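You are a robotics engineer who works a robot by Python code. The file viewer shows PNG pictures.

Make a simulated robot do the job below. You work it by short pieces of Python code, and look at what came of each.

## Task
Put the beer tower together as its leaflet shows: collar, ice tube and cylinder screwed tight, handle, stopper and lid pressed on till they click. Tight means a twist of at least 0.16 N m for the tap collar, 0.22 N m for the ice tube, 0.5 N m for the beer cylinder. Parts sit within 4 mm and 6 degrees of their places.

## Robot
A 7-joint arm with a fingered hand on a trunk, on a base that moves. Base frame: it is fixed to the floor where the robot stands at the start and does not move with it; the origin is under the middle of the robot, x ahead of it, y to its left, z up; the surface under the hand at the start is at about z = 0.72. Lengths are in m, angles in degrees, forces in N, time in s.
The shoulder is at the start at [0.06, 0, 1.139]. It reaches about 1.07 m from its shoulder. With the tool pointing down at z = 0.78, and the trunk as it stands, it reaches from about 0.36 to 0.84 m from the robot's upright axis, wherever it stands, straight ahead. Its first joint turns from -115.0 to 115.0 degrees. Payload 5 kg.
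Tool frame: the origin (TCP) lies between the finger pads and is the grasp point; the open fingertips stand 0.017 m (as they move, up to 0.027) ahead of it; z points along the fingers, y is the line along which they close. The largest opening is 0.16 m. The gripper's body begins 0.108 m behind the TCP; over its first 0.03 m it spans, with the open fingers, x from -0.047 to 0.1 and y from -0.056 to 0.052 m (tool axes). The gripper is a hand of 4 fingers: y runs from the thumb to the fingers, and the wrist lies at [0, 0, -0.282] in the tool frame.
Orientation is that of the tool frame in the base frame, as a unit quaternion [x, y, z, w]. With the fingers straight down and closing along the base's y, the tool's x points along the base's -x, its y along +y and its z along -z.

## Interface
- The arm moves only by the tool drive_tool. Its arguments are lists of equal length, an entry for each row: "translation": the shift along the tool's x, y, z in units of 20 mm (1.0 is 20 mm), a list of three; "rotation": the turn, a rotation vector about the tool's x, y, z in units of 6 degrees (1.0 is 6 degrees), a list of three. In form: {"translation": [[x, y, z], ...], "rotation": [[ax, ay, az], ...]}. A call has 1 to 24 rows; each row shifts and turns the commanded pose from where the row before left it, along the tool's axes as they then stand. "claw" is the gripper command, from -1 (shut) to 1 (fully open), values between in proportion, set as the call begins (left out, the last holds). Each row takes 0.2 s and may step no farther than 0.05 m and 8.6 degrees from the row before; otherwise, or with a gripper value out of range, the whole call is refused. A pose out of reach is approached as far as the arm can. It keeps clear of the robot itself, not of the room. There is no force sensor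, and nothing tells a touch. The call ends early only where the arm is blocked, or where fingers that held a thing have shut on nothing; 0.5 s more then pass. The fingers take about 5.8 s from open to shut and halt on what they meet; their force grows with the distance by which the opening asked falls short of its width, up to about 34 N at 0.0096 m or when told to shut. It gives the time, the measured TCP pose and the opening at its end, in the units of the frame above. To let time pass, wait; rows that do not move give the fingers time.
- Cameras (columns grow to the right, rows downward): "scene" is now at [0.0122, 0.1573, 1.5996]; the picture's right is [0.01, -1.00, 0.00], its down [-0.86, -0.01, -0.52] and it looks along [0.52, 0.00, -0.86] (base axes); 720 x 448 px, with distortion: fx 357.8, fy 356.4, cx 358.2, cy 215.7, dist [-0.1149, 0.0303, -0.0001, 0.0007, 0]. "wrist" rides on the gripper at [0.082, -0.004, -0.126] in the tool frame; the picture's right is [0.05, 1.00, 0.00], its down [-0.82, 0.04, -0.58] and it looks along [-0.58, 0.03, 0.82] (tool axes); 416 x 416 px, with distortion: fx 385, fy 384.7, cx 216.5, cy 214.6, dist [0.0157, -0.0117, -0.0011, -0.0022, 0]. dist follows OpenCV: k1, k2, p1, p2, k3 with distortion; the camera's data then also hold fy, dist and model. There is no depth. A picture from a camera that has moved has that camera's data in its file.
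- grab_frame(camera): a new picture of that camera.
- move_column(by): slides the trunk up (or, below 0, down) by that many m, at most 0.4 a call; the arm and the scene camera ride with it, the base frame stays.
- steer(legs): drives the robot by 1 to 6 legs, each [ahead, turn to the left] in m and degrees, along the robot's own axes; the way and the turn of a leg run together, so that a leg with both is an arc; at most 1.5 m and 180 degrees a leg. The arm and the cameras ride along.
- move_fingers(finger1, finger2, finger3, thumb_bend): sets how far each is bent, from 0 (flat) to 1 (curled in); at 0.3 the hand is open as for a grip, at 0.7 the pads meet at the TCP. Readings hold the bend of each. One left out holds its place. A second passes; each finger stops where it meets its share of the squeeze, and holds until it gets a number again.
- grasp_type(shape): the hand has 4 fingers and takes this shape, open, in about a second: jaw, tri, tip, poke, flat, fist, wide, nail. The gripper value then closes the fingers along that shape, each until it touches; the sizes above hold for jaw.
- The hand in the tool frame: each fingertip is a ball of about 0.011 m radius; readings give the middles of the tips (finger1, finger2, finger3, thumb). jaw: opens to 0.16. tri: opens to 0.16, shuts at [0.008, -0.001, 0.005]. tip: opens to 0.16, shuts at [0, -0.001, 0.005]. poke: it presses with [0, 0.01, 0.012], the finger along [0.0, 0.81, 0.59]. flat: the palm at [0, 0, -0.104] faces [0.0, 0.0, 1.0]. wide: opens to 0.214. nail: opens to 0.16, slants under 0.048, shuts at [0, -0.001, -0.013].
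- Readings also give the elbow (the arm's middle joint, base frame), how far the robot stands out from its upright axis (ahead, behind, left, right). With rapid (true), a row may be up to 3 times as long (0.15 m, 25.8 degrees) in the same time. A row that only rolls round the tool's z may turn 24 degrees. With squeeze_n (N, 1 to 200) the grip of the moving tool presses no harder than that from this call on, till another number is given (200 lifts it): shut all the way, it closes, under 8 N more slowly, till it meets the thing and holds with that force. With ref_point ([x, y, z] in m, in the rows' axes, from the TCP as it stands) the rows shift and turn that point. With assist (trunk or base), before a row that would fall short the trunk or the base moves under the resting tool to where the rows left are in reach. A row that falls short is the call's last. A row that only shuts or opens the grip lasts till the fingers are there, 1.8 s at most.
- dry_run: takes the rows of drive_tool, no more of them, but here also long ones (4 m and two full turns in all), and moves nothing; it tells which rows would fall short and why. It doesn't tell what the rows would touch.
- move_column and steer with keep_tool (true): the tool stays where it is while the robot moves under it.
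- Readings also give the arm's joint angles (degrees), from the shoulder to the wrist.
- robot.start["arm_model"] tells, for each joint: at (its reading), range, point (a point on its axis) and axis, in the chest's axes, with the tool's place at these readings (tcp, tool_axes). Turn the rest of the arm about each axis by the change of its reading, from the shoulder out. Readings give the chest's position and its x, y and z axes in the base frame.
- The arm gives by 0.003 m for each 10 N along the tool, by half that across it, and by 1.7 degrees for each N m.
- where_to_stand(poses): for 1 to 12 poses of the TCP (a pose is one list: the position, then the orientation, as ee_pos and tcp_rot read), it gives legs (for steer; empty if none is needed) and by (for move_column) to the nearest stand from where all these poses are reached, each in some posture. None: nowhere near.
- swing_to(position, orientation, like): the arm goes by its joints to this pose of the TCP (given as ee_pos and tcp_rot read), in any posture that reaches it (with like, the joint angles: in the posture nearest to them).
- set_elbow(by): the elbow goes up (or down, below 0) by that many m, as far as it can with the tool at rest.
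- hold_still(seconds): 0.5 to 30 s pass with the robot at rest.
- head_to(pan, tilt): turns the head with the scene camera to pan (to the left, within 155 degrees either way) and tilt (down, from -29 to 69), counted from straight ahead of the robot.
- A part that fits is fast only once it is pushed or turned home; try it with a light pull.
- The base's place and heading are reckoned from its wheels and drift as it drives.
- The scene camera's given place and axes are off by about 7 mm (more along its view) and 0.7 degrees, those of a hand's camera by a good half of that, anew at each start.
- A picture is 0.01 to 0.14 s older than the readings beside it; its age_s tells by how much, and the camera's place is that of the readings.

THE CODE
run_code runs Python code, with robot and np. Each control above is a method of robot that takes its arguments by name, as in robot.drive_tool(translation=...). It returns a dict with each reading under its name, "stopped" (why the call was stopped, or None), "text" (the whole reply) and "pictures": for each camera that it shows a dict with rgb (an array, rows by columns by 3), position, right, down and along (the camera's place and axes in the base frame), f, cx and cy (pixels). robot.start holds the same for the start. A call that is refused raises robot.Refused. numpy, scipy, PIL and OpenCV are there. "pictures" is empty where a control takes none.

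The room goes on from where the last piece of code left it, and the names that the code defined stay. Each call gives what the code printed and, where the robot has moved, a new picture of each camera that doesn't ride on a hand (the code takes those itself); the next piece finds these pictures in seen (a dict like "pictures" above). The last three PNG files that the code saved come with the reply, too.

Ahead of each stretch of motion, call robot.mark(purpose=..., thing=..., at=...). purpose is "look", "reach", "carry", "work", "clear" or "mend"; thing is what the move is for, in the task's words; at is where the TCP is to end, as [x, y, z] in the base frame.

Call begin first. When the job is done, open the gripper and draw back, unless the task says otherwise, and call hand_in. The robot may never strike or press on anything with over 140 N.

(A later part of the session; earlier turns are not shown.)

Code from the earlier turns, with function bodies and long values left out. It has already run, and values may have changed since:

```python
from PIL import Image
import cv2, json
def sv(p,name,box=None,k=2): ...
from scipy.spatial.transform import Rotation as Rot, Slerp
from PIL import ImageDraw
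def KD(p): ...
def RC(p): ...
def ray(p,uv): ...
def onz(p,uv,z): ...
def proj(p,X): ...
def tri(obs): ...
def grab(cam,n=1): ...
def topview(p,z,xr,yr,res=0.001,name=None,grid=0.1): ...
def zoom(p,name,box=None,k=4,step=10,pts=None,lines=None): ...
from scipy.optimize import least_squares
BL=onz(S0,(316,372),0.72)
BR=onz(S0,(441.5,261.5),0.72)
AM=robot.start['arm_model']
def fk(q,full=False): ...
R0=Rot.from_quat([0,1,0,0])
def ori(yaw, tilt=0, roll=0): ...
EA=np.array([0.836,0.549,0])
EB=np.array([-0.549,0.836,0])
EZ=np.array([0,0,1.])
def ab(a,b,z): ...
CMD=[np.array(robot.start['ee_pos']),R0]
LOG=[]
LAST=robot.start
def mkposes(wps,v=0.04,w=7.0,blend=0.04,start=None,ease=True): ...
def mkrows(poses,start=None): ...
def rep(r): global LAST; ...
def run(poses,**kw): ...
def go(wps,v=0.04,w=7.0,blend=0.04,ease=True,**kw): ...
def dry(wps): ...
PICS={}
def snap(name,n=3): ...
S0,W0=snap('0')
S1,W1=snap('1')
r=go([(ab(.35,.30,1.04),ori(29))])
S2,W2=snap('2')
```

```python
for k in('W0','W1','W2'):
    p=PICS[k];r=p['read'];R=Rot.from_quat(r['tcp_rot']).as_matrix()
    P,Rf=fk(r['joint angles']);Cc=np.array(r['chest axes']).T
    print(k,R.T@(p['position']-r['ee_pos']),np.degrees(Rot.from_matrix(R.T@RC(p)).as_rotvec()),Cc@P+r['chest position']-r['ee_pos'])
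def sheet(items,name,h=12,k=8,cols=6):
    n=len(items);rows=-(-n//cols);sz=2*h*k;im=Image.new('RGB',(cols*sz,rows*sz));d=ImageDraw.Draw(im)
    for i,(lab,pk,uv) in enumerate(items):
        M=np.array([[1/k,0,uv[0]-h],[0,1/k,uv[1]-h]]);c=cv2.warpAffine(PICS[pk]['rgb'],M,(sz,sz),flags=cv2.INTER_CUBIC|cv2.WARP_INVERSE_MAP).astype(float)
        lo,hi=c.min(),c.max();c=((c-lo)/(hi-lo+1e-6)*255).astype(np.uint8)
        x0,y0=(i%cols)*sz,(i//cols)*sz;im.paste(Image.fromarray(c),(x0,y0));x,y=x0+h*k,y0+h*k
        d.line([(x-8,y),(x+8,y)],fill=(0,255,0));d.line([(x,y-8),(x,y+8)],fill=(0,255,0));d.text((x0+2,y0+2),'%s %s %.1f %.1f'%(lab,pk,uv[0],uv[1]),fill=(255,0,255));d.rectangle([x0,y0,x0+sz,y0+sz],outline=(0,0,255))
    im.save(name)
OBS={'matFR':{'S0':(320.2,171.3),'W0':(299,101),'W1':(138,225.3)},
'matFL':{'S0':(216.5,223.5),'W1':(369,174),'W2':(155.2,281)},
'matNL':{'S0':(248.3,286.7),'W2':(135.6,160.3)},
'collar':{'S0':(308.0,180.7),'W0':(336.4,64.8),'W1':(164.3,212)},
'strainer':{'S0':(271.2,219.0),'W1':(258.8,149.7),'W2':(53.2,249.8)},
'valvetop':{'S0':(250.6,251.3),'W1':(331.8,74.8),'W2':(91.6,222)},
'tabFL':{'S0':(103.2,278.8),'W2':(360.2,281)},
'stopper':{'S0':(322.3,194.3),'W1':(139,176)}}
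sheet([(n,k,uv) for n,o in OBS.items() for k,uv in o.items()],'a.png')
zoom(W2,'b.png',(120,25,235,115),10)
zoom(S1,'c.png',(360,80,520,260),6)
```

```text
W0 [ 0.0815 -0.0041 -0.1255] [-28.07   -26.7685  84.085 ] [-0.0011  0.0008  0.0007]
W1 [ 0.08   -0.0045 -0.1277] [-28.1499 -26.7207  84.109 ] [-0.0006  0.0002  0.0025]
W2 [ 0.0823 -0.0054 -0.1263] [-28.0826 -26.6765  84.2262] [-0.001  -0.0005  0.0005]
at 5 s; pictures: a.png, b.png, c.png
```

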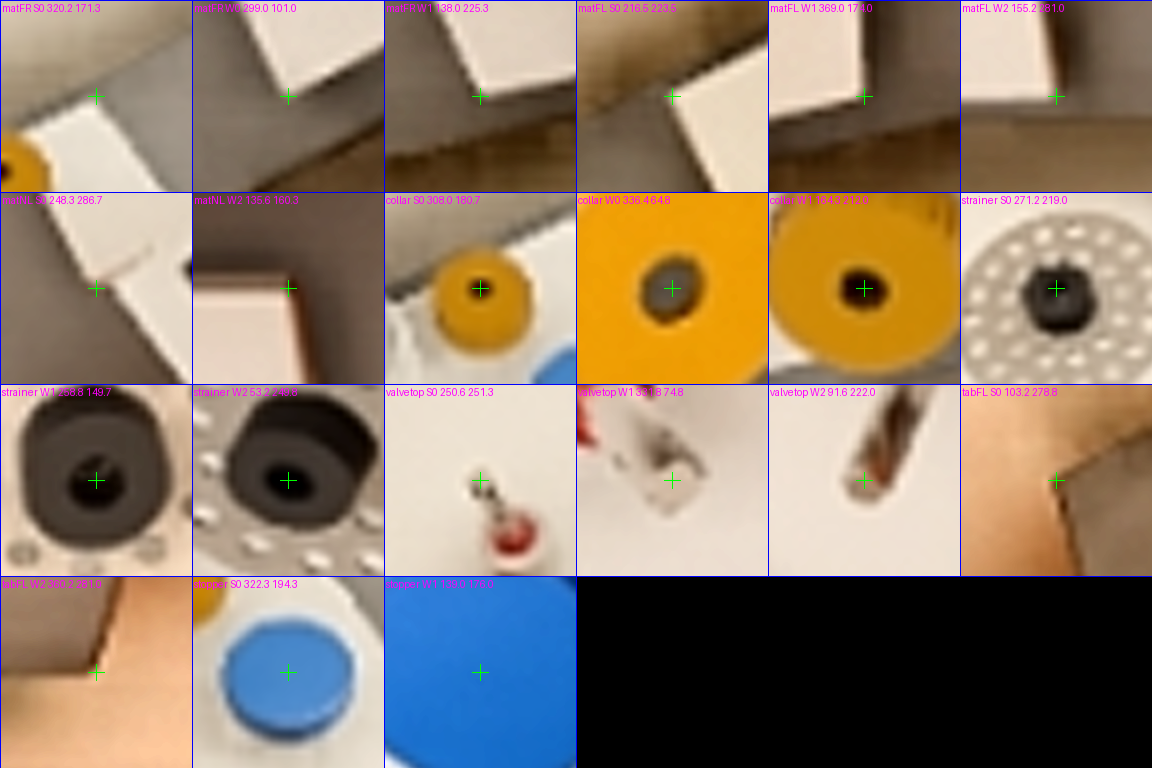

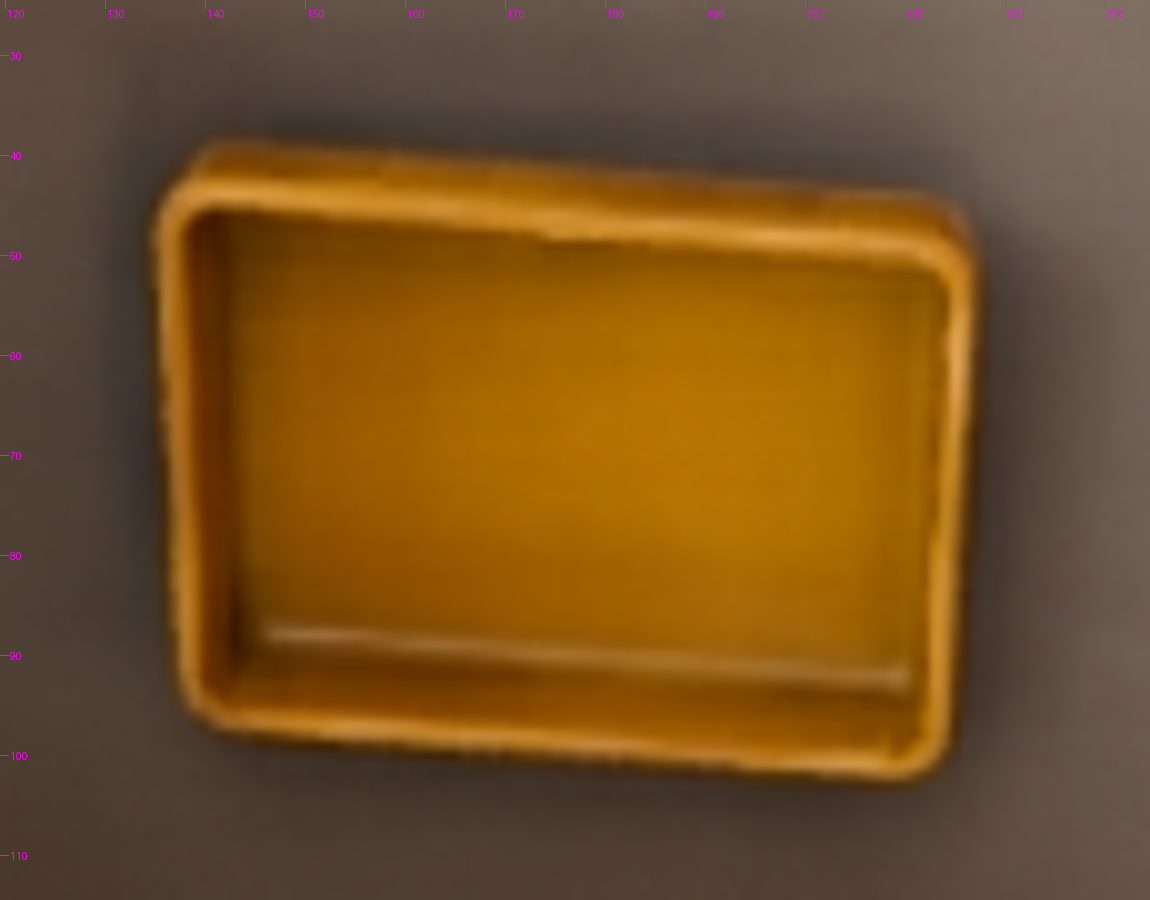

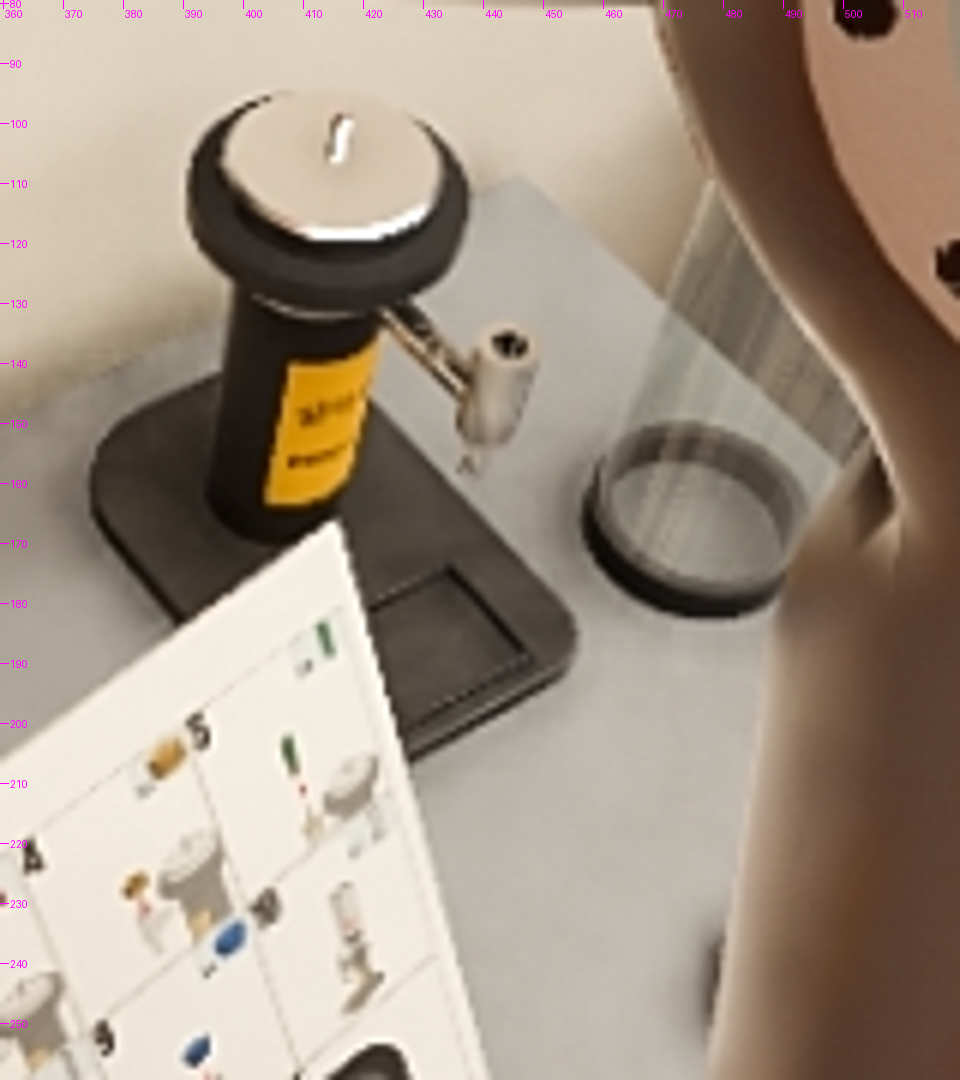

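```python
for i in range(2):
    g=robot.grab_frame(camera='wrist'); p=g['pictures']['wrist']; print(g.keys(),p['position'],W2['position'],p['along'],W2['along'])
print(cv2.phaseCorrelate(cv2.cvtColor(p['rgb'],cv2.COLOR_RGB2GRAY).astype(float)[:300,40:380],cv2.cvtColor(W2['rgb'],cv2.COLOR_RGB2GRAY).astype(float)[:300,40:380]))
print(S0['position'],S1['position'],S2['position'],S0['along'],S1['along'],S2['along'])
OBS['matFL']['W2']=(155.4,281.6);OBS['collar']['W0']=(336.3,65.0);OBS['collar']['W1']=(164.1,212.1);OBS['strainer']['W1']=(258.8,150);OBS['strainer']['W2']=(53.3,250.1);OBS['tabFL']['W2']=(360.0,281.2)
OBS['stopper']['W1']=(138.9,175.8)
OBS['tray1']={'W2':(136.2,43.3),'S0':(262.7,339.0)};OBS['tray2']={'W2':(215.9,49.4),'S0':(228.6,354.6)};OBS['tray3']={'W2':(212.8,101.3),'S0':(221.6,332.8)};OBS['tray4']={'W2':(138.3,96.1),'S0':(254.5,317.4)}
CAL=np.zeros(12);CP={}
def corr(p,c):
    q=dict(p);R=RC(p);q['position']=np.array(p['position'])+R@c[:3];R2=R@Rot.from_rotvec(c[3:6]).as_matrix();q['right'],q['down'],q['along']=R2.T;return q
def C(k): return corr(PICS[k],CAL[:6] if k[0]=='W' else CAL[6:12])
SAMEZ=[['matFR','matFL','matNL'],['tray1','tray2','tray3','tray4']]
PT={};EXTRA=[]
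def BA(verbose=True):
    global CAL
    names=[n for n in OBS if len(OBS[n])>1]; views=sorted({k for n in names for k in OBS[n]})
    X0=np.array([tri([(C(k),uv) for k,uv in OBS[n].items()])[0] for n in names]); nv=len(views)
    def f(x,show=False):
        c=x[:12];dv=x[12:12+6*nv].reshape(-1,6);X=dict(zip(names,x[12+6*nv:].reshape(-1,3)))
        cams={k:corr(PICS[k],(c[:6] if k[0]=='W' else c[6:])+dv[i]) for i,k in enumerate(views)};r=[]
        for k in views:
            ns=[n for n in names if k in OBS[n]]; e=proj(cams[k],[X[n] for n in ns]).reshape(-1,2)-np.array([OBS[n][k] for n in ns]); r.append(e.ravel()/0.35)
            if show: print(k,{n:tuple(np.round(v,1).tolist()) for n,v in zip(ns,e) if np.abs(v).max()>0.5},np.round(dv[views.index(k)][:3]*1000,2),np.round(np.degrees(dv[views.index(k)][3:]),2))
        r+=[c[:3]/np.array([.0025,.0025,.004]),c[3:6]/np.radians(.3),c[6:9]/np.array([.005,.005,.009]),c[9:]/np.radians(.5),(dv[:,:3]/.0003).ravel(),(dv[:,3:]/np.radians(.06)).ravel()]
        for g in SAMEZ: z=np.array([X[n][2] for n in g]);r.append((z-z.mean())/.0003)
        for e in EXTRA: r.append(np.atleast_1d(e(X,c)))
        return np.concatenate(r)
    s=least_squares(f,np.r_[CAL,np.zeros(6*nv),X0.ravel()],x_scale=0.001,loss='soft_l1',f_scale=2.5);CAL=s.x[:12];sd=np.sqrt(np.diag(np.linalg.inv(s.jac.T@s.jac)))
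    print('cost',s.cost,'W',CAL[:3]*1000,np.degrees(CAL[3:6]),'sd',sd[:3]*1000,np.degrees(sd[3:6]),'\nS',CAL[6:9]*1000,np.degrees(CAL[9:]));f(s.x,verbose)
    for n,X,d in zip(names,s.x[12+6*nv:].reshape(-1,3),sd[12+6*nv:].reshape(-1,3)):
        PT[n]=X
        if verbose: print(n,X,np.round(d*1000,1))
BA()
```

```text
dict_keys(['stopped', 'text', 'taken', 'pictures']) [0.0567 0.4004 1.1682] [0.0567 0.4004 1.1682] [ 0.4923  0.3057 -0.815 ] [ 0.4923  0.3057 -0.815 ]
dict_keys(['stopped', 'text', 'taken', 'pictures']) [0.0567 0.4004 1.1682] [0.0567 0.4004 1.1682] [ 0.4923  0.3057 -0.815 ] [ 0.4923  0.3057 -0.815 ]
((-0.006034817355924815, -0.0028383618250700238), 0.9864820715580247)
[0.0122 0.1573 1.5996] [0.0121 0.1574 1.5996] [0.012  0.1575 1.5996] [ 0.5173  0.0044 -0.8558] [ 0.5173  0.0044 -0.8558] [ 0.5174  0.0043 -0.8557]
cost 9.159433502654789 W [ 0.4341  1.172  -0.3655] [-0.0954 -0.0177 -0.2166] sd [2.3161 2.3828 3.6803] [0.2418 0.2372 0.1624] 
S [3.1776 3.0844 6.5991] [-0.6973  0.2359 -0.0599]
S0 {} [0.01 0.01 0.01] [-0.01  0.   -0.  ]
W0 {} [0.03 0.07 0.01] [-0.02  0.01  0.01]
W1 {} [-0.05 -0.17 -0.01] [ 0.05 -0.   -0.02]
W2 {} [ 0.03  0.11 -0.01] [-0.03 -0.01 -0.  ]
matFR [0.6801 0.2714 0.7229] [3.9 3.5 4.4]
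matFL [0.4946 0.556  0.7229] [4.1 4.3 4.4]
matNL [0.3105 0.4348 0.7228] [3.2 3.6 4.4]
collar [0.6317 0.302  0.7403] [3.8 3.4 4.4]
strainer [0.5014 0.3949 0.7378] [3.8 3.7 4.7]
valvetop [0.3797 0.4209 0.7887] [3.3 3.4 4.2]
tabFL [0.3232 0.8478 0.712 ] [5.8 8.9 9.2]
stopper [0.581  0.2569 0.746 ] [5.8 3.3 8.3]
tray1 [0.1775 0.3765 0.7375] [3.  3.3 5.3]
tray2 [0.1384 0.4502 0.7375] [3.  3.5 5.3]
tray3 [0.1874 0.4763 0.7375] [3.3 3.7 5.3]
tray4 [0.227  0.4021 0.7375] [3.3 3.4 5.3]
at 5 s; pictures: none, as the robot has not moved
```

```python
S=C('S0');S1c=C('S1')
def toab(p): p=np.array(p);return np.round([p@EA,p@EB,p[2]],4)
BL=onz(S,(316,372),0.722);BR=onz(S,(441.5,261.5),0.722);print(BL,BR,np.linalg.norm(BL-BR),toab(BL),toab(BR))
for z in (0.95,0.97,0.98,1.0):
    a=onz(S,(250.5,286.5),z);b=onz(S,(416,166.3),z); e=(BR-BL)/np.linalg.norm(BR-BL)
    print(z,a,b,round(np.linalg.norm(a-b),4),round((a-BL)@e,4),round((b-BR)@e,4),toab(a),toab(b))
print('foot corner',onz(C('W2'),(111,97.5),0.722),toab(onz(C('W2'),(111,97.5),0.722)))
print('table edge',[toab(onz(C('W2'),uv,0.72)) for uv in[(360,281),(160,283.5),(30,285)]],[toab(onz(C('W0'),uv,0.72)) for uv in[(97,216),(412,52)]])
def circ(c,r,n=60): t=np.linspace(0,2*np.pi,n);return np.array(c)+r*np.c_[np.cos(t),np.sin(t),0*t]
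zoom(W0,'a.png',(0,0,200,290),4,20)
print('cyl base',onz(S1c,(475.5,169),0.72))
for z in(.72,.735,.745):print(z,onz(S,[(434.3,173.5),(447.3,188.5),(421,180.5),(426.5,200)],z),onz(C('W0'),[(65,35.5),(3,78)],z))
for z in(.9,.93,.96,.99):print(z,onz(S,[(415,106.3),(444.3,137)],z),onz(C('W0'),[(68,246)],z))
```

```text
[0.1078 0.2478 0.722 ] [ 0.3859 -0.067   0.722 ] 0.4200360621411705 [0.2261 0.148  0.722 ] [ 0.2858 -0.2679  0.722 ]
0.95 [0.233  0.3565 0.95  ] [0.5233 0.0234 0.95  ] 0.4419 0.0014 0.0232 [0.3905 0.1702 0.95  ] [ 0.4503 -0.2677  0.95  ]
0.97 [0.2261 0.3502 0.97  ] [0.5074 0.0275 0.97  ] 0.4281 0.0015 0.0096 [0.3813 0.1687 0.97  ] [ 0.4393 -0.2556  0.97  ]
0.98 [0.2227 0.3471 0.98  ] [0.4995 0.0295 0.98  ] 0.4212 0.0016 0.0028 [0.3767 0.1679 0.98  ] [ 0.4338 -0.2495  0.98  ]
1.0 [0.2158 0.3408 1.    ] [0.4836 0.0336 1.    ] 0.4075 0.0018 -0.0108 [0.3675 0.1664 1.    ] [ 0.4227 -0.2374  1.    ]
foot corner [0.2512 0.3758 0.722 ] [0.4163 0.1763 0.722 ]
table edge [array([0.7264, 0.5272, 0.72  ]), array([0.7257, 0.2   , 0.72  ]), array([ 0.7247, -0.0133,  0.72  ])] [array([ 0.7283, -0.477 ,  0.72  ]), array([ 0.7311, -0.0117,  0.72  ])]
cyl base [ 0.6991 -0.2098  0.72  ]
0.72 [[ 0.6789 -0.0777  0.72  ]
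 [ 0.6233 -0.1111  0.72  ]
 [ 0.6516 -0.0343  0.72  ]
 [ 0.5813 -0.0446  0.72  ]] [[ 0.6218 -0.0028  0.72  ]
 [ 0.6732 -0.0843  0.72  ]]
0.735 [[ 0.6674 -0.0737  0.735 ]
 [ 0.6128 -0.1066  0.735 ]
 [ 0.6406 -0.0311  0.735 ]
 [ 0.5715 -0.0411  0.735 ]] [[ 0.6187  0.0024  0.735 ]
 [ 0.6684 -0.0764  0.735 ]]
0.745 [[ 0.6598 -0.071   0.745 ]
 [ 0.6058 -0.1035  0.745 ]
 [ 0.6333 -0.0289  0.745 ]
 [ 0.565  -0.0389  0.745 ]] [[ 0.6167  0.006   0.745 ]
 [ 0.6653 -0.0712  0.745 ]]
0.9 [[ 0.7768 -0.0012  0.9   ]
 [ 0.6624 -0.0693  0.9   ]] [0.776  0.0301 0.9   ]
0.93 [[ 0.7437  0.0055  0.93  ]
 [ 0.6342 -0.0596  0.93  ]] [0.7501 0.0438 0.93  ]
0.96 [[ 0.7106  0.0122  0.96  ]
 [ 0.6061 -0.0499  0.96  ]] [0.7241 0.0575 0.96  ]
0.99 [[ 0.6775  0.019   0.99  ]
 [ 0.578  -0.0402  0.99  ]] [0.6981 0.0712 0.99  ]
at 5 s; pictures: a.png
```

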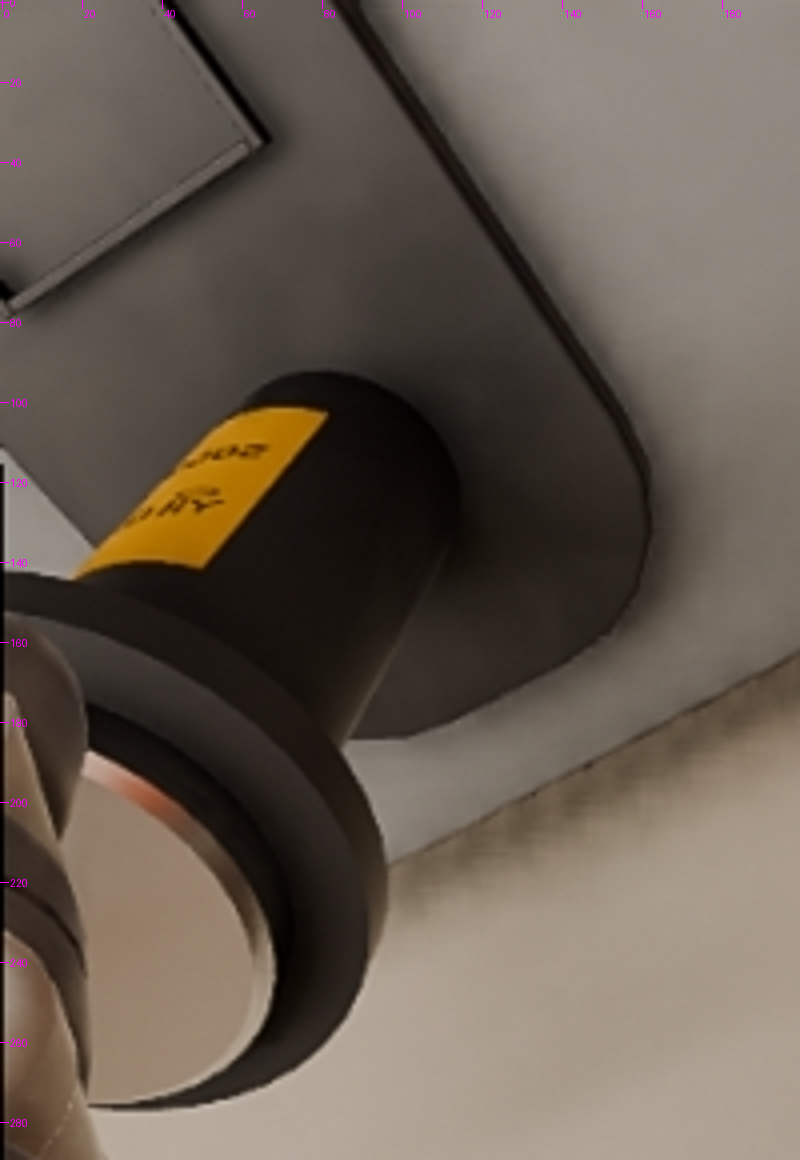

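```python
TR=np.mean([PT['tray%d'%i] for i in(1,2,3,4)],0); TR[2]=0.734
Rg=ori(28.0,38)
def tcp_for(pt,R,off): return np.array(pt)-R.apply(off)
Pg=tcp_for(TR,Rg,[0,-0.001,0.015]); print(Pg)
yl=Rg.apply([0,1,0]); zl=Rg.apply([0,0,1])
wps=[(Pg-0.08*zl+0.035*yl+[0,0,0.07],ori(28,30)),(Pg-0.06*zl+0.004*yl,Rg)]
d=dry(wps+[(Pg,Rg)])
r=rep(robot.grasp_type(shape='tip')); print(r['fingertips'])
def claw(w): return float(np.clip(w/0.08-1,-1,1))
if 'every row is in reach' in d['text']:
    r=go(wps,v=0.03,w=5,claw=claw(0.112)); print(r['fingertips'])
    S3,W3=snap('3'); zoom(W3,'a.png',None,2.5,50,pts=[proj(C('W3'),PT[n]) for n in PT])
```

```text
[0.174  0.4229 0.7458]
every row is in reach
fingertips at the last pose, as now bent (base frame): [[0.114, 0.493, 0.722], [0.135, 0.505, 0.741], [0.156, 0.516, 0.759], [0.22, 0.343, 0.743]]
t 5.6 pos [0.1277, 0.4441, 1.0406] err mm [-0.2  1.2  0.6] deg [ 0.14 -0.08  0.07] w 0.1599 bend [0.05, 0.3, 0.05, 0.25] q [-48.5, 11.4, 36.1, 115.2, -25.9, 65.2, -48.0] chest z 1.14  
[[0.0306, 0.1206, -0.0096], [0.0006, 0.0903, 0.0051], [-0.0299, 0.1196, -0.0094], [0.0005, -0.0926, 0.0041]]
t 8.2 pos [0.1389, 0.4103, 0.7926] err mm [-0.6  1.3 -0.5] deg [0.09 0.14 0.07] w 0.1101 bend [0.02, 0.42, 0.02, 0.43] q [-91.3, 41.3, 11.2, 137.3, -117.7, 51.8, 70.6] chest z 1.14  
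[[0.0308, 0.1256, -0.0152], [0.0002, 0.0664, 0.0061], [-0.0306, 0.1247, -0.0148], [-0.0002, -0.0688, 0.0036]]
at 8 s; pictures: scene, a.png
```

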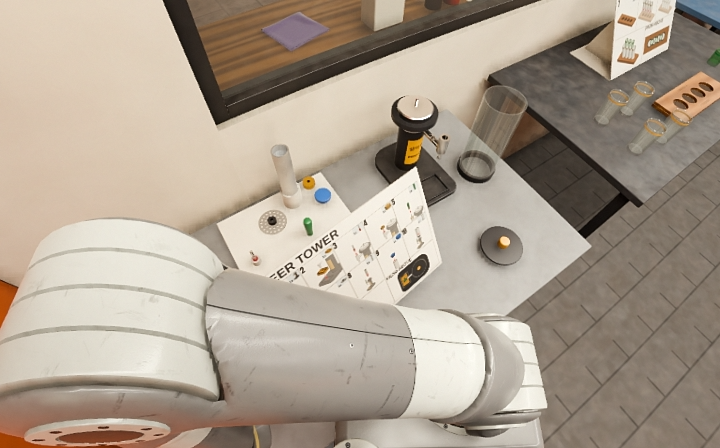

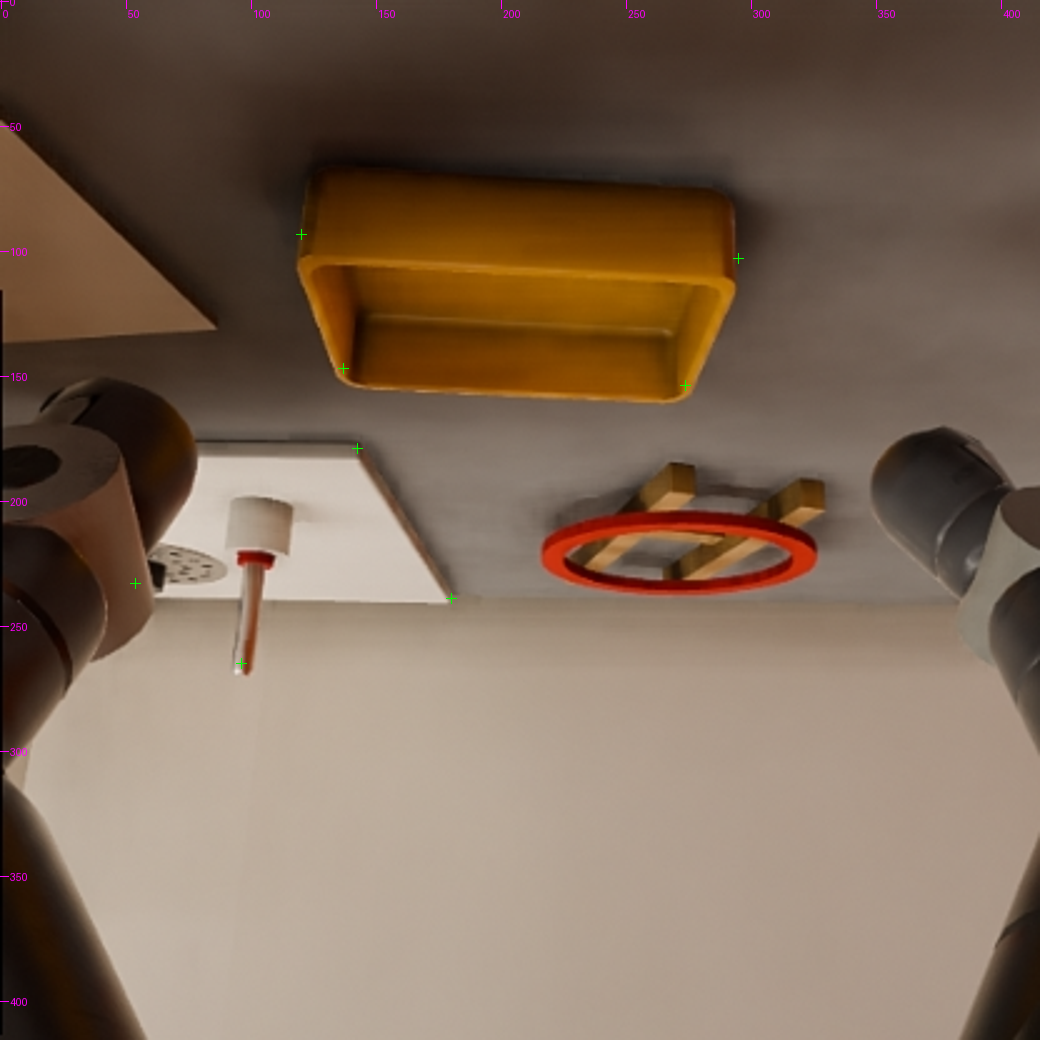

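```python
CAMT=np.array([0.082,-0.004,-0.126]); CAMR=Rot.from_rotvec(np.radians([-28.10,-26.72,84.14]))
def toolcam(c=None):
    R=CAMR.as_matrix();p=dict(W0);p['position']=CAMT;p['right'],p['down'],p['along']=R.T;return corr(p,CAL[:6] if c is None else c)
def toolpose(p):
    R=Rot.from_matrix(RC(p))*CAMR.inv(); return p['position']-R.apply(CAMT),R
def ballsil(cam,c,r=0.011):
    d=np.array(c)-cam['position'];D=np.linalg.norm(d);d/=D;u=np.cross(d,[1,0,0.3]);u/=np.linalg.norm(u);v=np.cross(d,u);t=np.linspace(0,2*np.pi,50)[:,None]
    return proj(cam,np.array(c)-d*r*r/D+r*np.sqrt(1-r*r/D/D)*(u*np.cos(t)+v*np.sin(t)))
for k in('W0','W1','W2','W3'):
    P,R=toolpose(PICS[k]);c=PICS[k]['cmd'];print(k,(P-c[0])*1000,np.degrees((R*c[1].inv()).as_rotvec()))
L=[ballsil(toolcam(),c) for c in LAST['fingertips']]
zoom(W3,'a.png',(0,50,200,280),5,10,lines=L);zoom(W3,'b.png',(200,50,416,280),5,10,lines=L)
zoom(S3,'c.png',(430,70,600,280),5,10)
```

```text
W0 [ 0.5376 -0.2361 -0.4702] [ 0.0521 -0.0182  0.0345]
W1 [0.9481 0.0526 0.9219] [-0.0824 -0.0422 -0.1488]
W2 [-1.0676  0.8565  2.449 ] [ 0.0676 -0.162   0.0041]
W3 [ 0.435  -0.2529  0.3348] [0.0798 0.1658 0.1083]
at 8 s; pictures: a.png, b.png, c.png
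```

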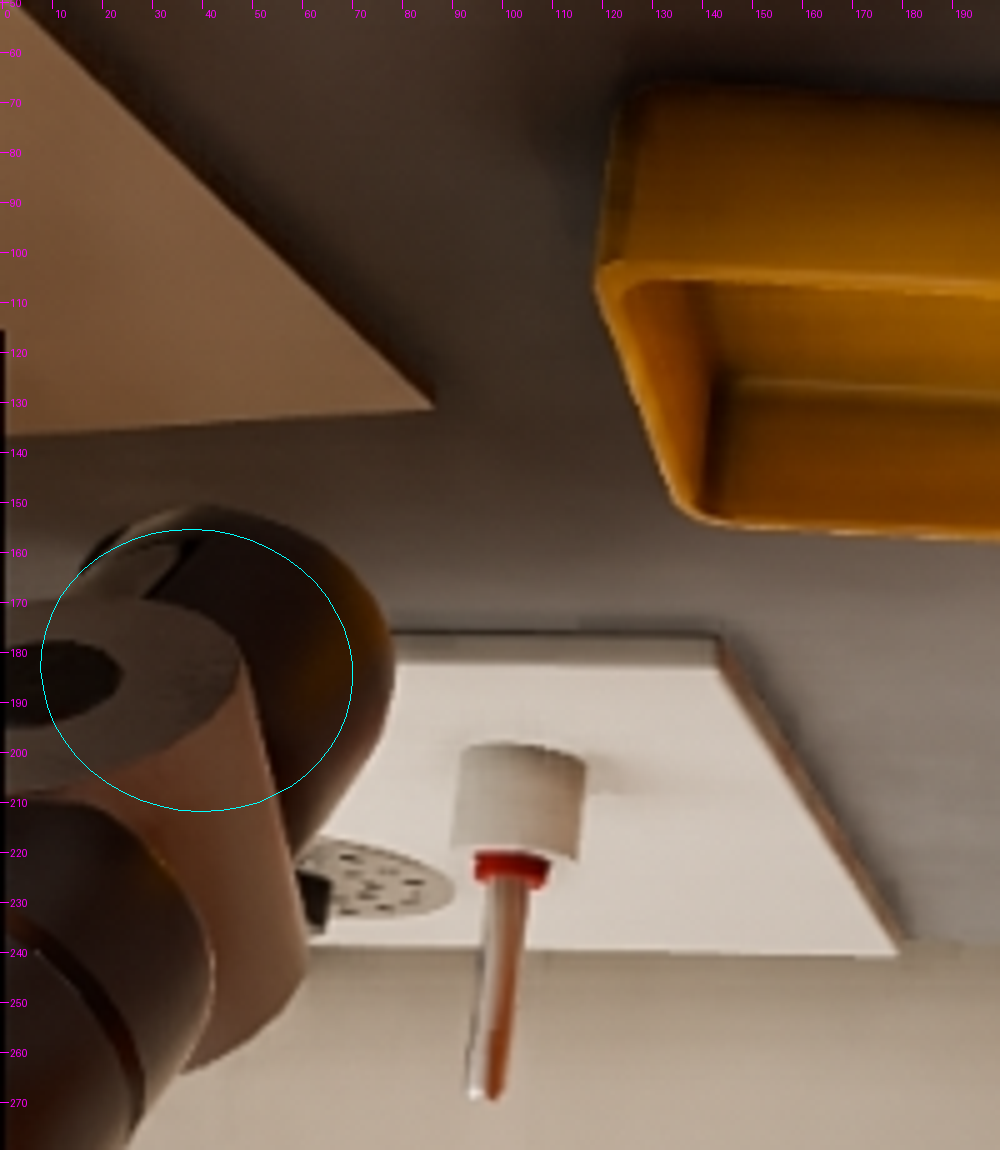

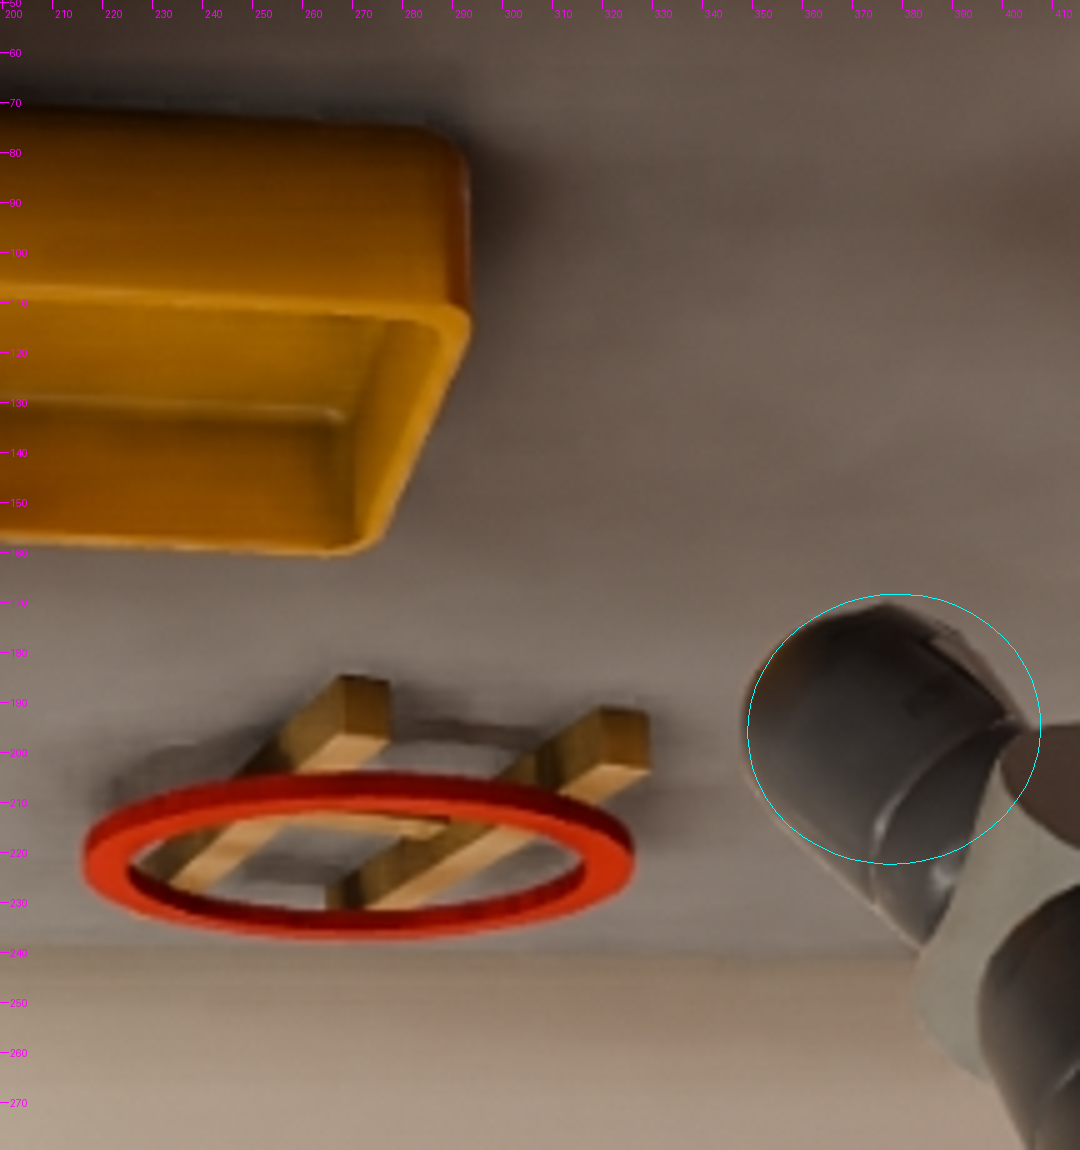

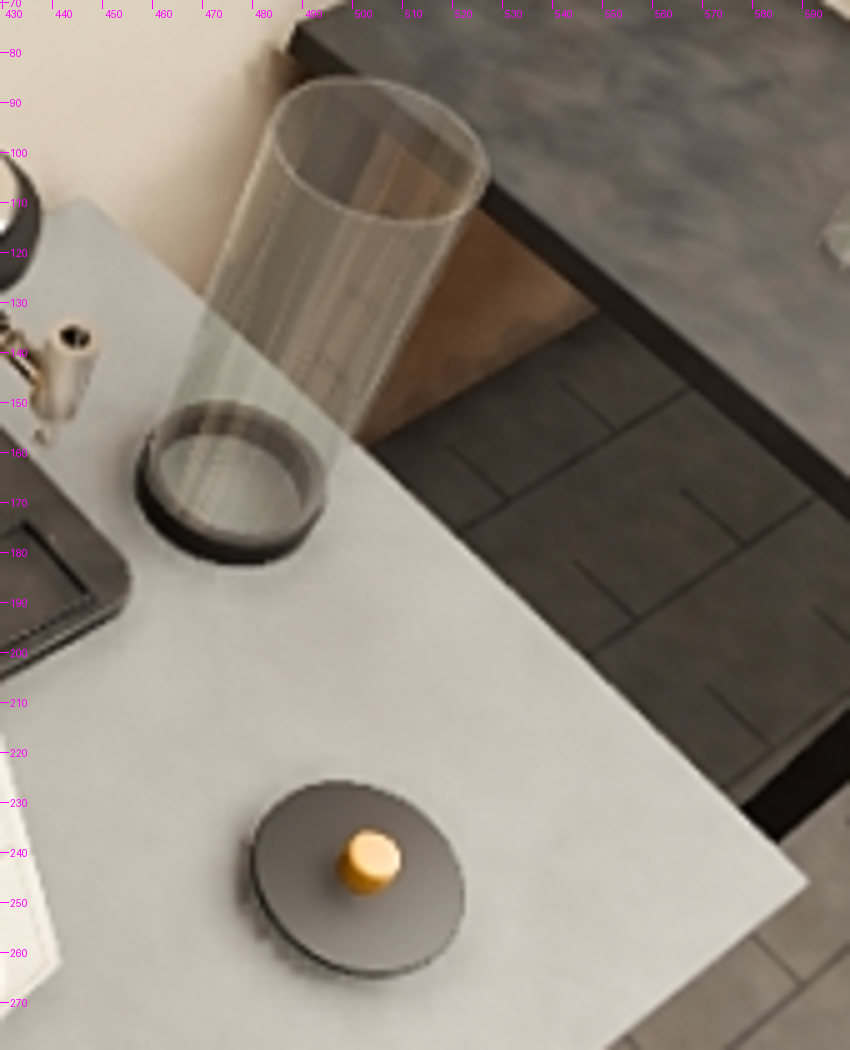

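```python
for n,uv in dict(tray1=(119.8,103.2),tray2=(292.8,113),tray3=(271.5,160.5),tray4=(137.9,153.3),matNL=(143.3,182.7),matFL=(179.3,240.3),valvetop=(96.2,268.8)).items(): OBS[n]['W3']=uv
OBS['foot']={'W2':(111,97.5),'W3':(86.6,130.9)}
BALL=[([0,-0.0683,0.004],0.013,[(78.3,184),(72,165.5),(55,153.5),(73,200)]),([0,0.0663,0.006],0.011,[(347.6,193),(353,180),(365,172.3),(352,208)])]
def ballres(X,c):
    cam=toolcam(c[:6]);r=[]
    for cen,rad,uvs in BALL:
        d=ray(cam,uvs);v=np.array(cen)-cam['position'];r+=list((np.linalg.norm(np.cross(d,v),axis=1)-rad)/0.001)
    return r
BA(); print(np.array(ballres(None,CAL)))
EXTRA.append(ballres);BA(); print(np.array(ballres(None,CAL)))
def zat(p,uv,xy):
    d=ray(p,uv)[0];o=p['position'];t=((np.array(xy[:2])-o[:2])@d[:2])/(d[:2]@d[:2]);return o+d*t
print('table',zat(C('W3'),(143.3,176.6),PT['matNL']),zat(C('W3'),(205,70.5),(PT['tray1']+PT['tray2'])/2-0.0013*EA))
```

```text
cost 15.43544194131011 W [ 0.3824  2.17   -4.9921] [-0.299  -0.0854 -0.2053] sd [2.1683 1.5695 1.4432] [0.1452 0.1502 0.1176] 
S [3.4734 2.9396 2.3926] [-0.5709  0.2527  0.0142]
S0 {} [0.01 0.01 0.  ] [-0.01  0.    0.  ]
W0 {} [0.03 0.08 0.01] [-0.03  0.01  0.01]
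W1 {} [-0.02 -0.19 -0.02] [ 0.06 -0.   -0.  ]
W2 {} [-0.04  0.16  0.02] [-0.03 -0.02 -0.  ]
W3 {} [ 0.03 -0.02 -0.04] [-0.01  0.02 -0.01]
matFR [0.6797 0.2706 0.7287] [1.4 2.7 1.3]
matFL [0.4946 0.5548 0.7287] [1.9 2.7 1.2]
matNL [0.3102 0.4342 0.7286] [1.7 2.2 1.2]
collar [0.6314 0.3012 0.7459] [1.6 2.7 2. ]
strainer [0.5005 0.3938 0.7446] [1.7 2.5 1.8]
valvetop [0.379  0.4198 0.7954] [1.6 2.3 1.3]
tabFL [0.3232 0.846  0.7187] [4.6 7.4 7.3]
stopper [0.5807 0.2562 0.7515] [4.8 2.5 7.3]
tray1 [0.1772 0.3757 0.7438] [1.6 2.  1.3]
tray2 [0.1382 0.4494 0.744 ] [1.8 2.  1.3]
tray3 [0.1873 0.4751 0.7439] [1.8 2.1 1.3]
tray4 [0.2264 0.4016 0.7436] [1.7 2.1 1.3]
foot [0.2531 0.3746 0.7241] [1.7 2.1 1.3]
[-1.1822 -1.7644 -1.8239 -0.4662 -0.7625 -1.202  -1.7357 -0.4125]
cost 17.42525471764812 W [ 0.6905  0.5212 -3.181 ] [-0.3985 -0.1247 -0.1584] sd [0.6058 0.6972 0.9835] [0.1292 0.1355 0.0946] 
S [2.9617 3.87   3.9829] [-0.5562  0.271   0.0588]
S0 {'matNL': (-0.5, -0.2)} [0.01 0.01 0.  ] [-0.01  0.    0.  ]
W0 {} [0.05 0.07 0.01] [-0.02  0.02  0.01]
W1 {} [ 0.01 -0.17 -0.04] [0.05 0.   0.  ]
W2 {'valvetop': (0.1, 0.5)} [-0.06  0.23  0.07] [-0.06 -0.03 -0.01]
W3 {} [ 0.   -0.08 -0.12] [ 0.01  0.   -0.01]
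matFR [0.68   0.2706 0.7273] [1.2 1.1 0.9]
matFL [0.4952 0.5549 0.7273] [1.4 1.2 0.9]
matNL [0.3105 0.4346 0.7272] [1.1 0.8 0.8]
collar [0.6318 0.3013 0.7441] [1.4 1.1 1.7]
strainer [0.5008 0.3939 0.7433] [1.3 1.  1.6]
valvetop [0.3794 0.42   0.7938] [1.  0.8 0.8]
tabFL [0.3237 0.8454 0.7182] [4.1 6.7 7.2]
stopper [0.5811 0.2564 0.7494] [4.7 1.1 7.3]
tray1 [0.1775 0.3762 0.7423] [0.9 0.7 0.7]
tray2 [0.1388 0.4497 0.7425] [1.  0.8 0.7]
tray3 [0.1878 0.4753 0.7424] [1.  0.8 0.7]
tray4 [0.2266 0.402  0.7421] [1.  0.7 0.7]
foot [0.2533 0.3751 0.7227] [1.1 0.7 0.8]
[-0.447  -0.3691 -0.4182 -0.6071 -0.2848 -0.1672 -0.5079 -0.7786]
table [0.3105 0.4344 0.7218] [0.1578 0.4107 0.7226]
at 8 s; pictures: none, as the robot has not moved
```

```python
TRC=np.mean([PT['tray%d'%i] for i in(1,2,3,4)],0); TRC[2]=0.722
def hd(yaw): return np.array([np.cos(np.radians(yaw)),np.sin(np.radians(yaw)),0])
Rg=ori(27.9,35);Pg=tcp_for(TRC+[0,0,0.0158]-0.003*hd(27.9),Rg,[0,0,0.005])
go([(Pg,Rg)],v=0.02)
def grip(w=None,n=1,**kw):
    if w is not None: kw['claw']=claw(w)
    r=rep(robot.drive_tool(translation=[[0,0,0]]*n,rotation=[[0,0,0]]*n,**kw)); print('  tips',r['fingertips']); return r
grip(0,squeeze_n=10)
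S4,W4=snap('4'); zoom(W4,'a.png',None,2.5,50,pts=[proj(C('W4'),PT[n]) for n in PT])
```

```text
t 9.9 pos [0.1785, 0.4238, 0.7427] err mm [1.  0.7 0.8] deg [ 0.05 -0.14  0.14] w 0.1101 bend [0.02, 0.42, 0.02, 0.43] q [-85.6, 48.8, 8.4, 132.6, -127.3, 48.1, 74.7] chest z 1.1399  
t 14.6 pos [0.1786, 0.4239, 0.7426] err mm [1.1 0.8 0.7] deg [ 0.05 -0.14  0.14] w 0.0002 bend [0.02, 0.71, 0.02, 0.7] q [-85.6, 48.8, 8.4, 132.6, -127.3, 48.1, 74.7] chest z 1.1399  
  tips [[0.0308, 0.1256, -0.0152], [0.0, 0.0081, 0.0068], [-0.0306, 0.1247, -0.0148], [0.0002, -0.0137, 0.0053]]
at 15 s; pictures: scene, a.png
```

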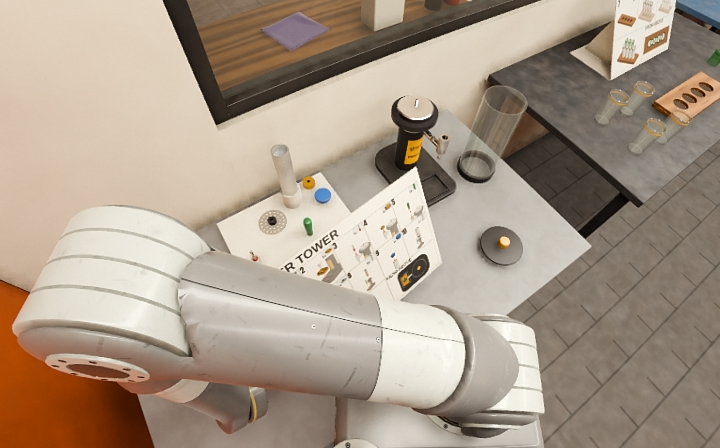

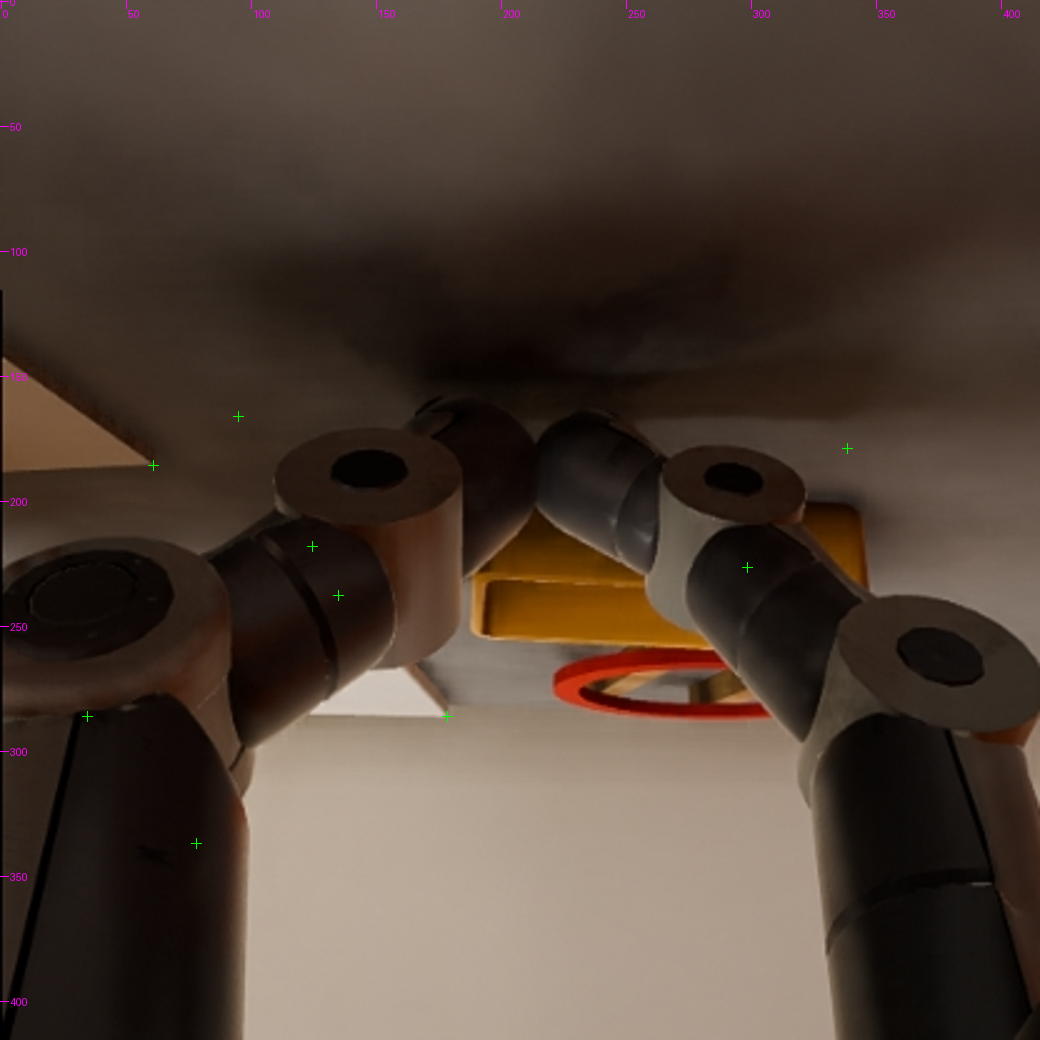

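```python
print(LAST['text'])
print(onz(C('W4'),[(330,201),(344,203)],0.722),onz(C('W4'),[(189,231),(255,233.5),(189,253),(278,257)],0.742))
robot.mark(purpose='mend',thing='drip tray',at=[0.235,0.485,0.742])
go([(Pg+0.02*hd(28)+0.025*hd(118)+[0,0,0.06],ori(28,30))],v=0.02,claw=claw(0.112))
S5,W5=snap('5'); zoom(W5,'a.png',None,2.5,50,pts=[proj(C('W5'),PT[n]) for n in PT])
```

```text
time: 14.6
ee_pos: [0.1786, 0.4239, 0.7426]
tcp_rot: [-0.231, 0.925, 0.073, 0.293]
gripper_width: 0.0002
shape: tip
bend: [0.02, 0.71, 0.02, 0.7]
fingertips: [[0.0308, 0.1256, -0.0152], [0.0, 0.0081, 0.0068], [-0.0306, 0.1247, -0.0148], [0.0002, -0.0137, 0.0053]]
joint angles: [-85.6, 48.8, 8.4, 132.6, -127.3, 48.1, 74.7]
elbow: [0.0788, 0.3132, 1.3592]
joints allow a turn about the tool's z of: [150.0, -70.0]
trunk travel left (down, up): [-0.748, 0.242]
robot x, y, heading: [0.0002, 0.0005, -0.2]
stands out: [0.302, 0.302, 0.56, 0.345]
chest position: [-0.0015, 0.0006, 1.1399]
chest axes: [[1.0, 0.0, 0.0], [0.0, 1.0, -0.0003], [0.0, 0.0003, 1.0]]
head pan, tilt: [0.5, 58.8]
[[0.1919 0.5024 0.722 ]
 [0.1897 0.5107 0.722 ]] [[0.2278 0.4366 0.742 ]
 [0.2112 0.4666 0.742 ]
 [0.2721 0.4587 0.742 ]
 [0.2459 0.51   0.742 ]]
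t 16.1 pos [0.1838, 0.4563, 0.8026] err mm [0.4 1.8 0.7] deg [0.05 0.14 0.3 ] w 0.1119 bend [0.03, 0.42, 0.03, 0.42] q [-81.9, 37.8, 8.6, 130.3, -106.6, 35.9, 54.6] chest z 1.14
at 16 s; pictures: scene, a.png
```

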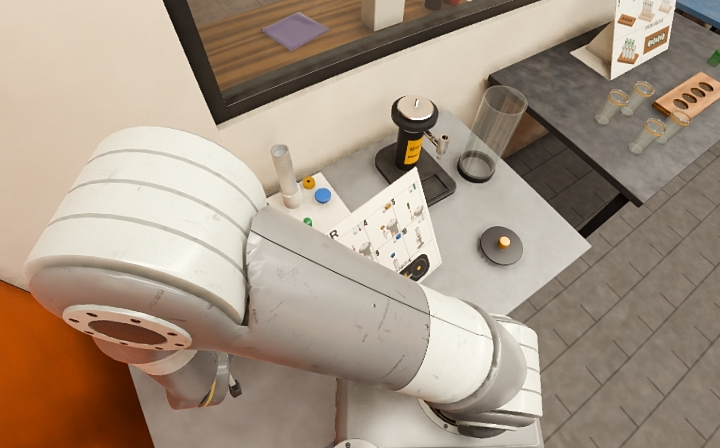

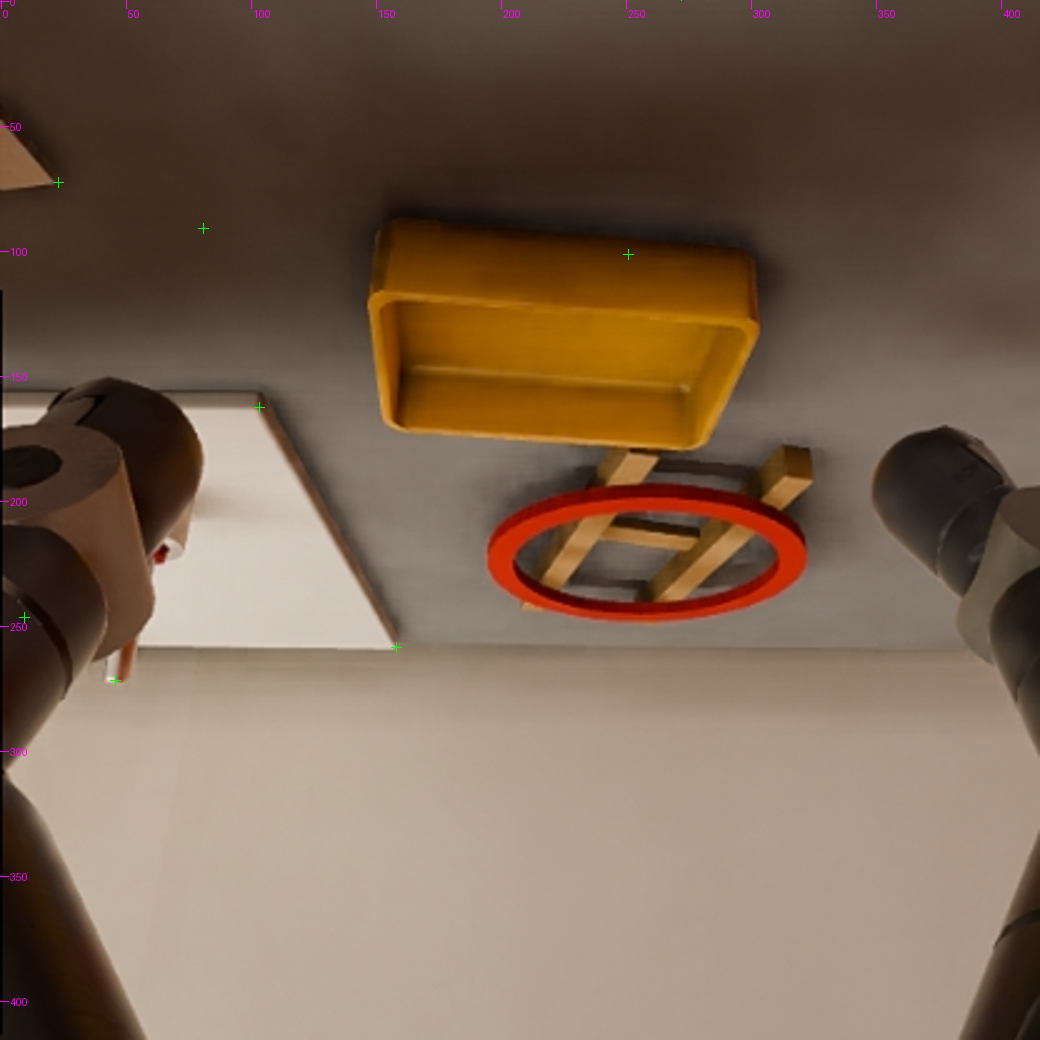

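```python
Q=onz(C('W5'),[(147.7,117.3),(302.8,129),(281.5,179.3),(154,171.3)],0.7423);print(Q,[np.linalg.norm(Q[i]-Q[i-1]) for i in range(4)])
TRC=Q.mean(0);TRC[2]=0.722;e=Q[1]-Q[0]+Q[2]-Q[3];ty=np.degrees(np.arctan2(e[1],e[0]))-90;print(TRC,ty)
Rg=ori(ty,33);Pg=tcp_for(TRC+[0,0,0.0128],Rg,[0,0,0.005])
go([(Pg+[0,0,0.025]-0.01*hd(ty),Rg),(Pg,Rg)],v=0.018,blend=0.01,claw=claw(0.100),squeeze_n=4)
S6,W6=snap('6'); zoom(W6,'a.png',None,2.5,50,pts=proj(C('W6'),Q))
```

```text
[[0.2274 0.4367 0.7423]
 [0.1907 0.5118 0.7423]
 [0.2395 0.5374 0.7423]
 [0.2776 0.4609 0.7423]] [np.float64(0.05568641385193712), np.float64(0.083590823371408), np.float64(0.055158398680998706), np.float64(0.08537670775863893)]
[0.2338 0.4867 0.722 ] 26.27490933073379
t 18.1 pos [0.2306, 0.4871, 0.739] err mm [-0.7  1.6  0. ] deg [-0.    0.07  0.13] w 0.0985 bend [0.02, 0.45, 0.02, 0.45] q [-81.0, 50.0, 4.7, 121.6, -118.1, 37.7, 63.4] chest z 1.1401
at 18 s; pictures: scene, a.png
```

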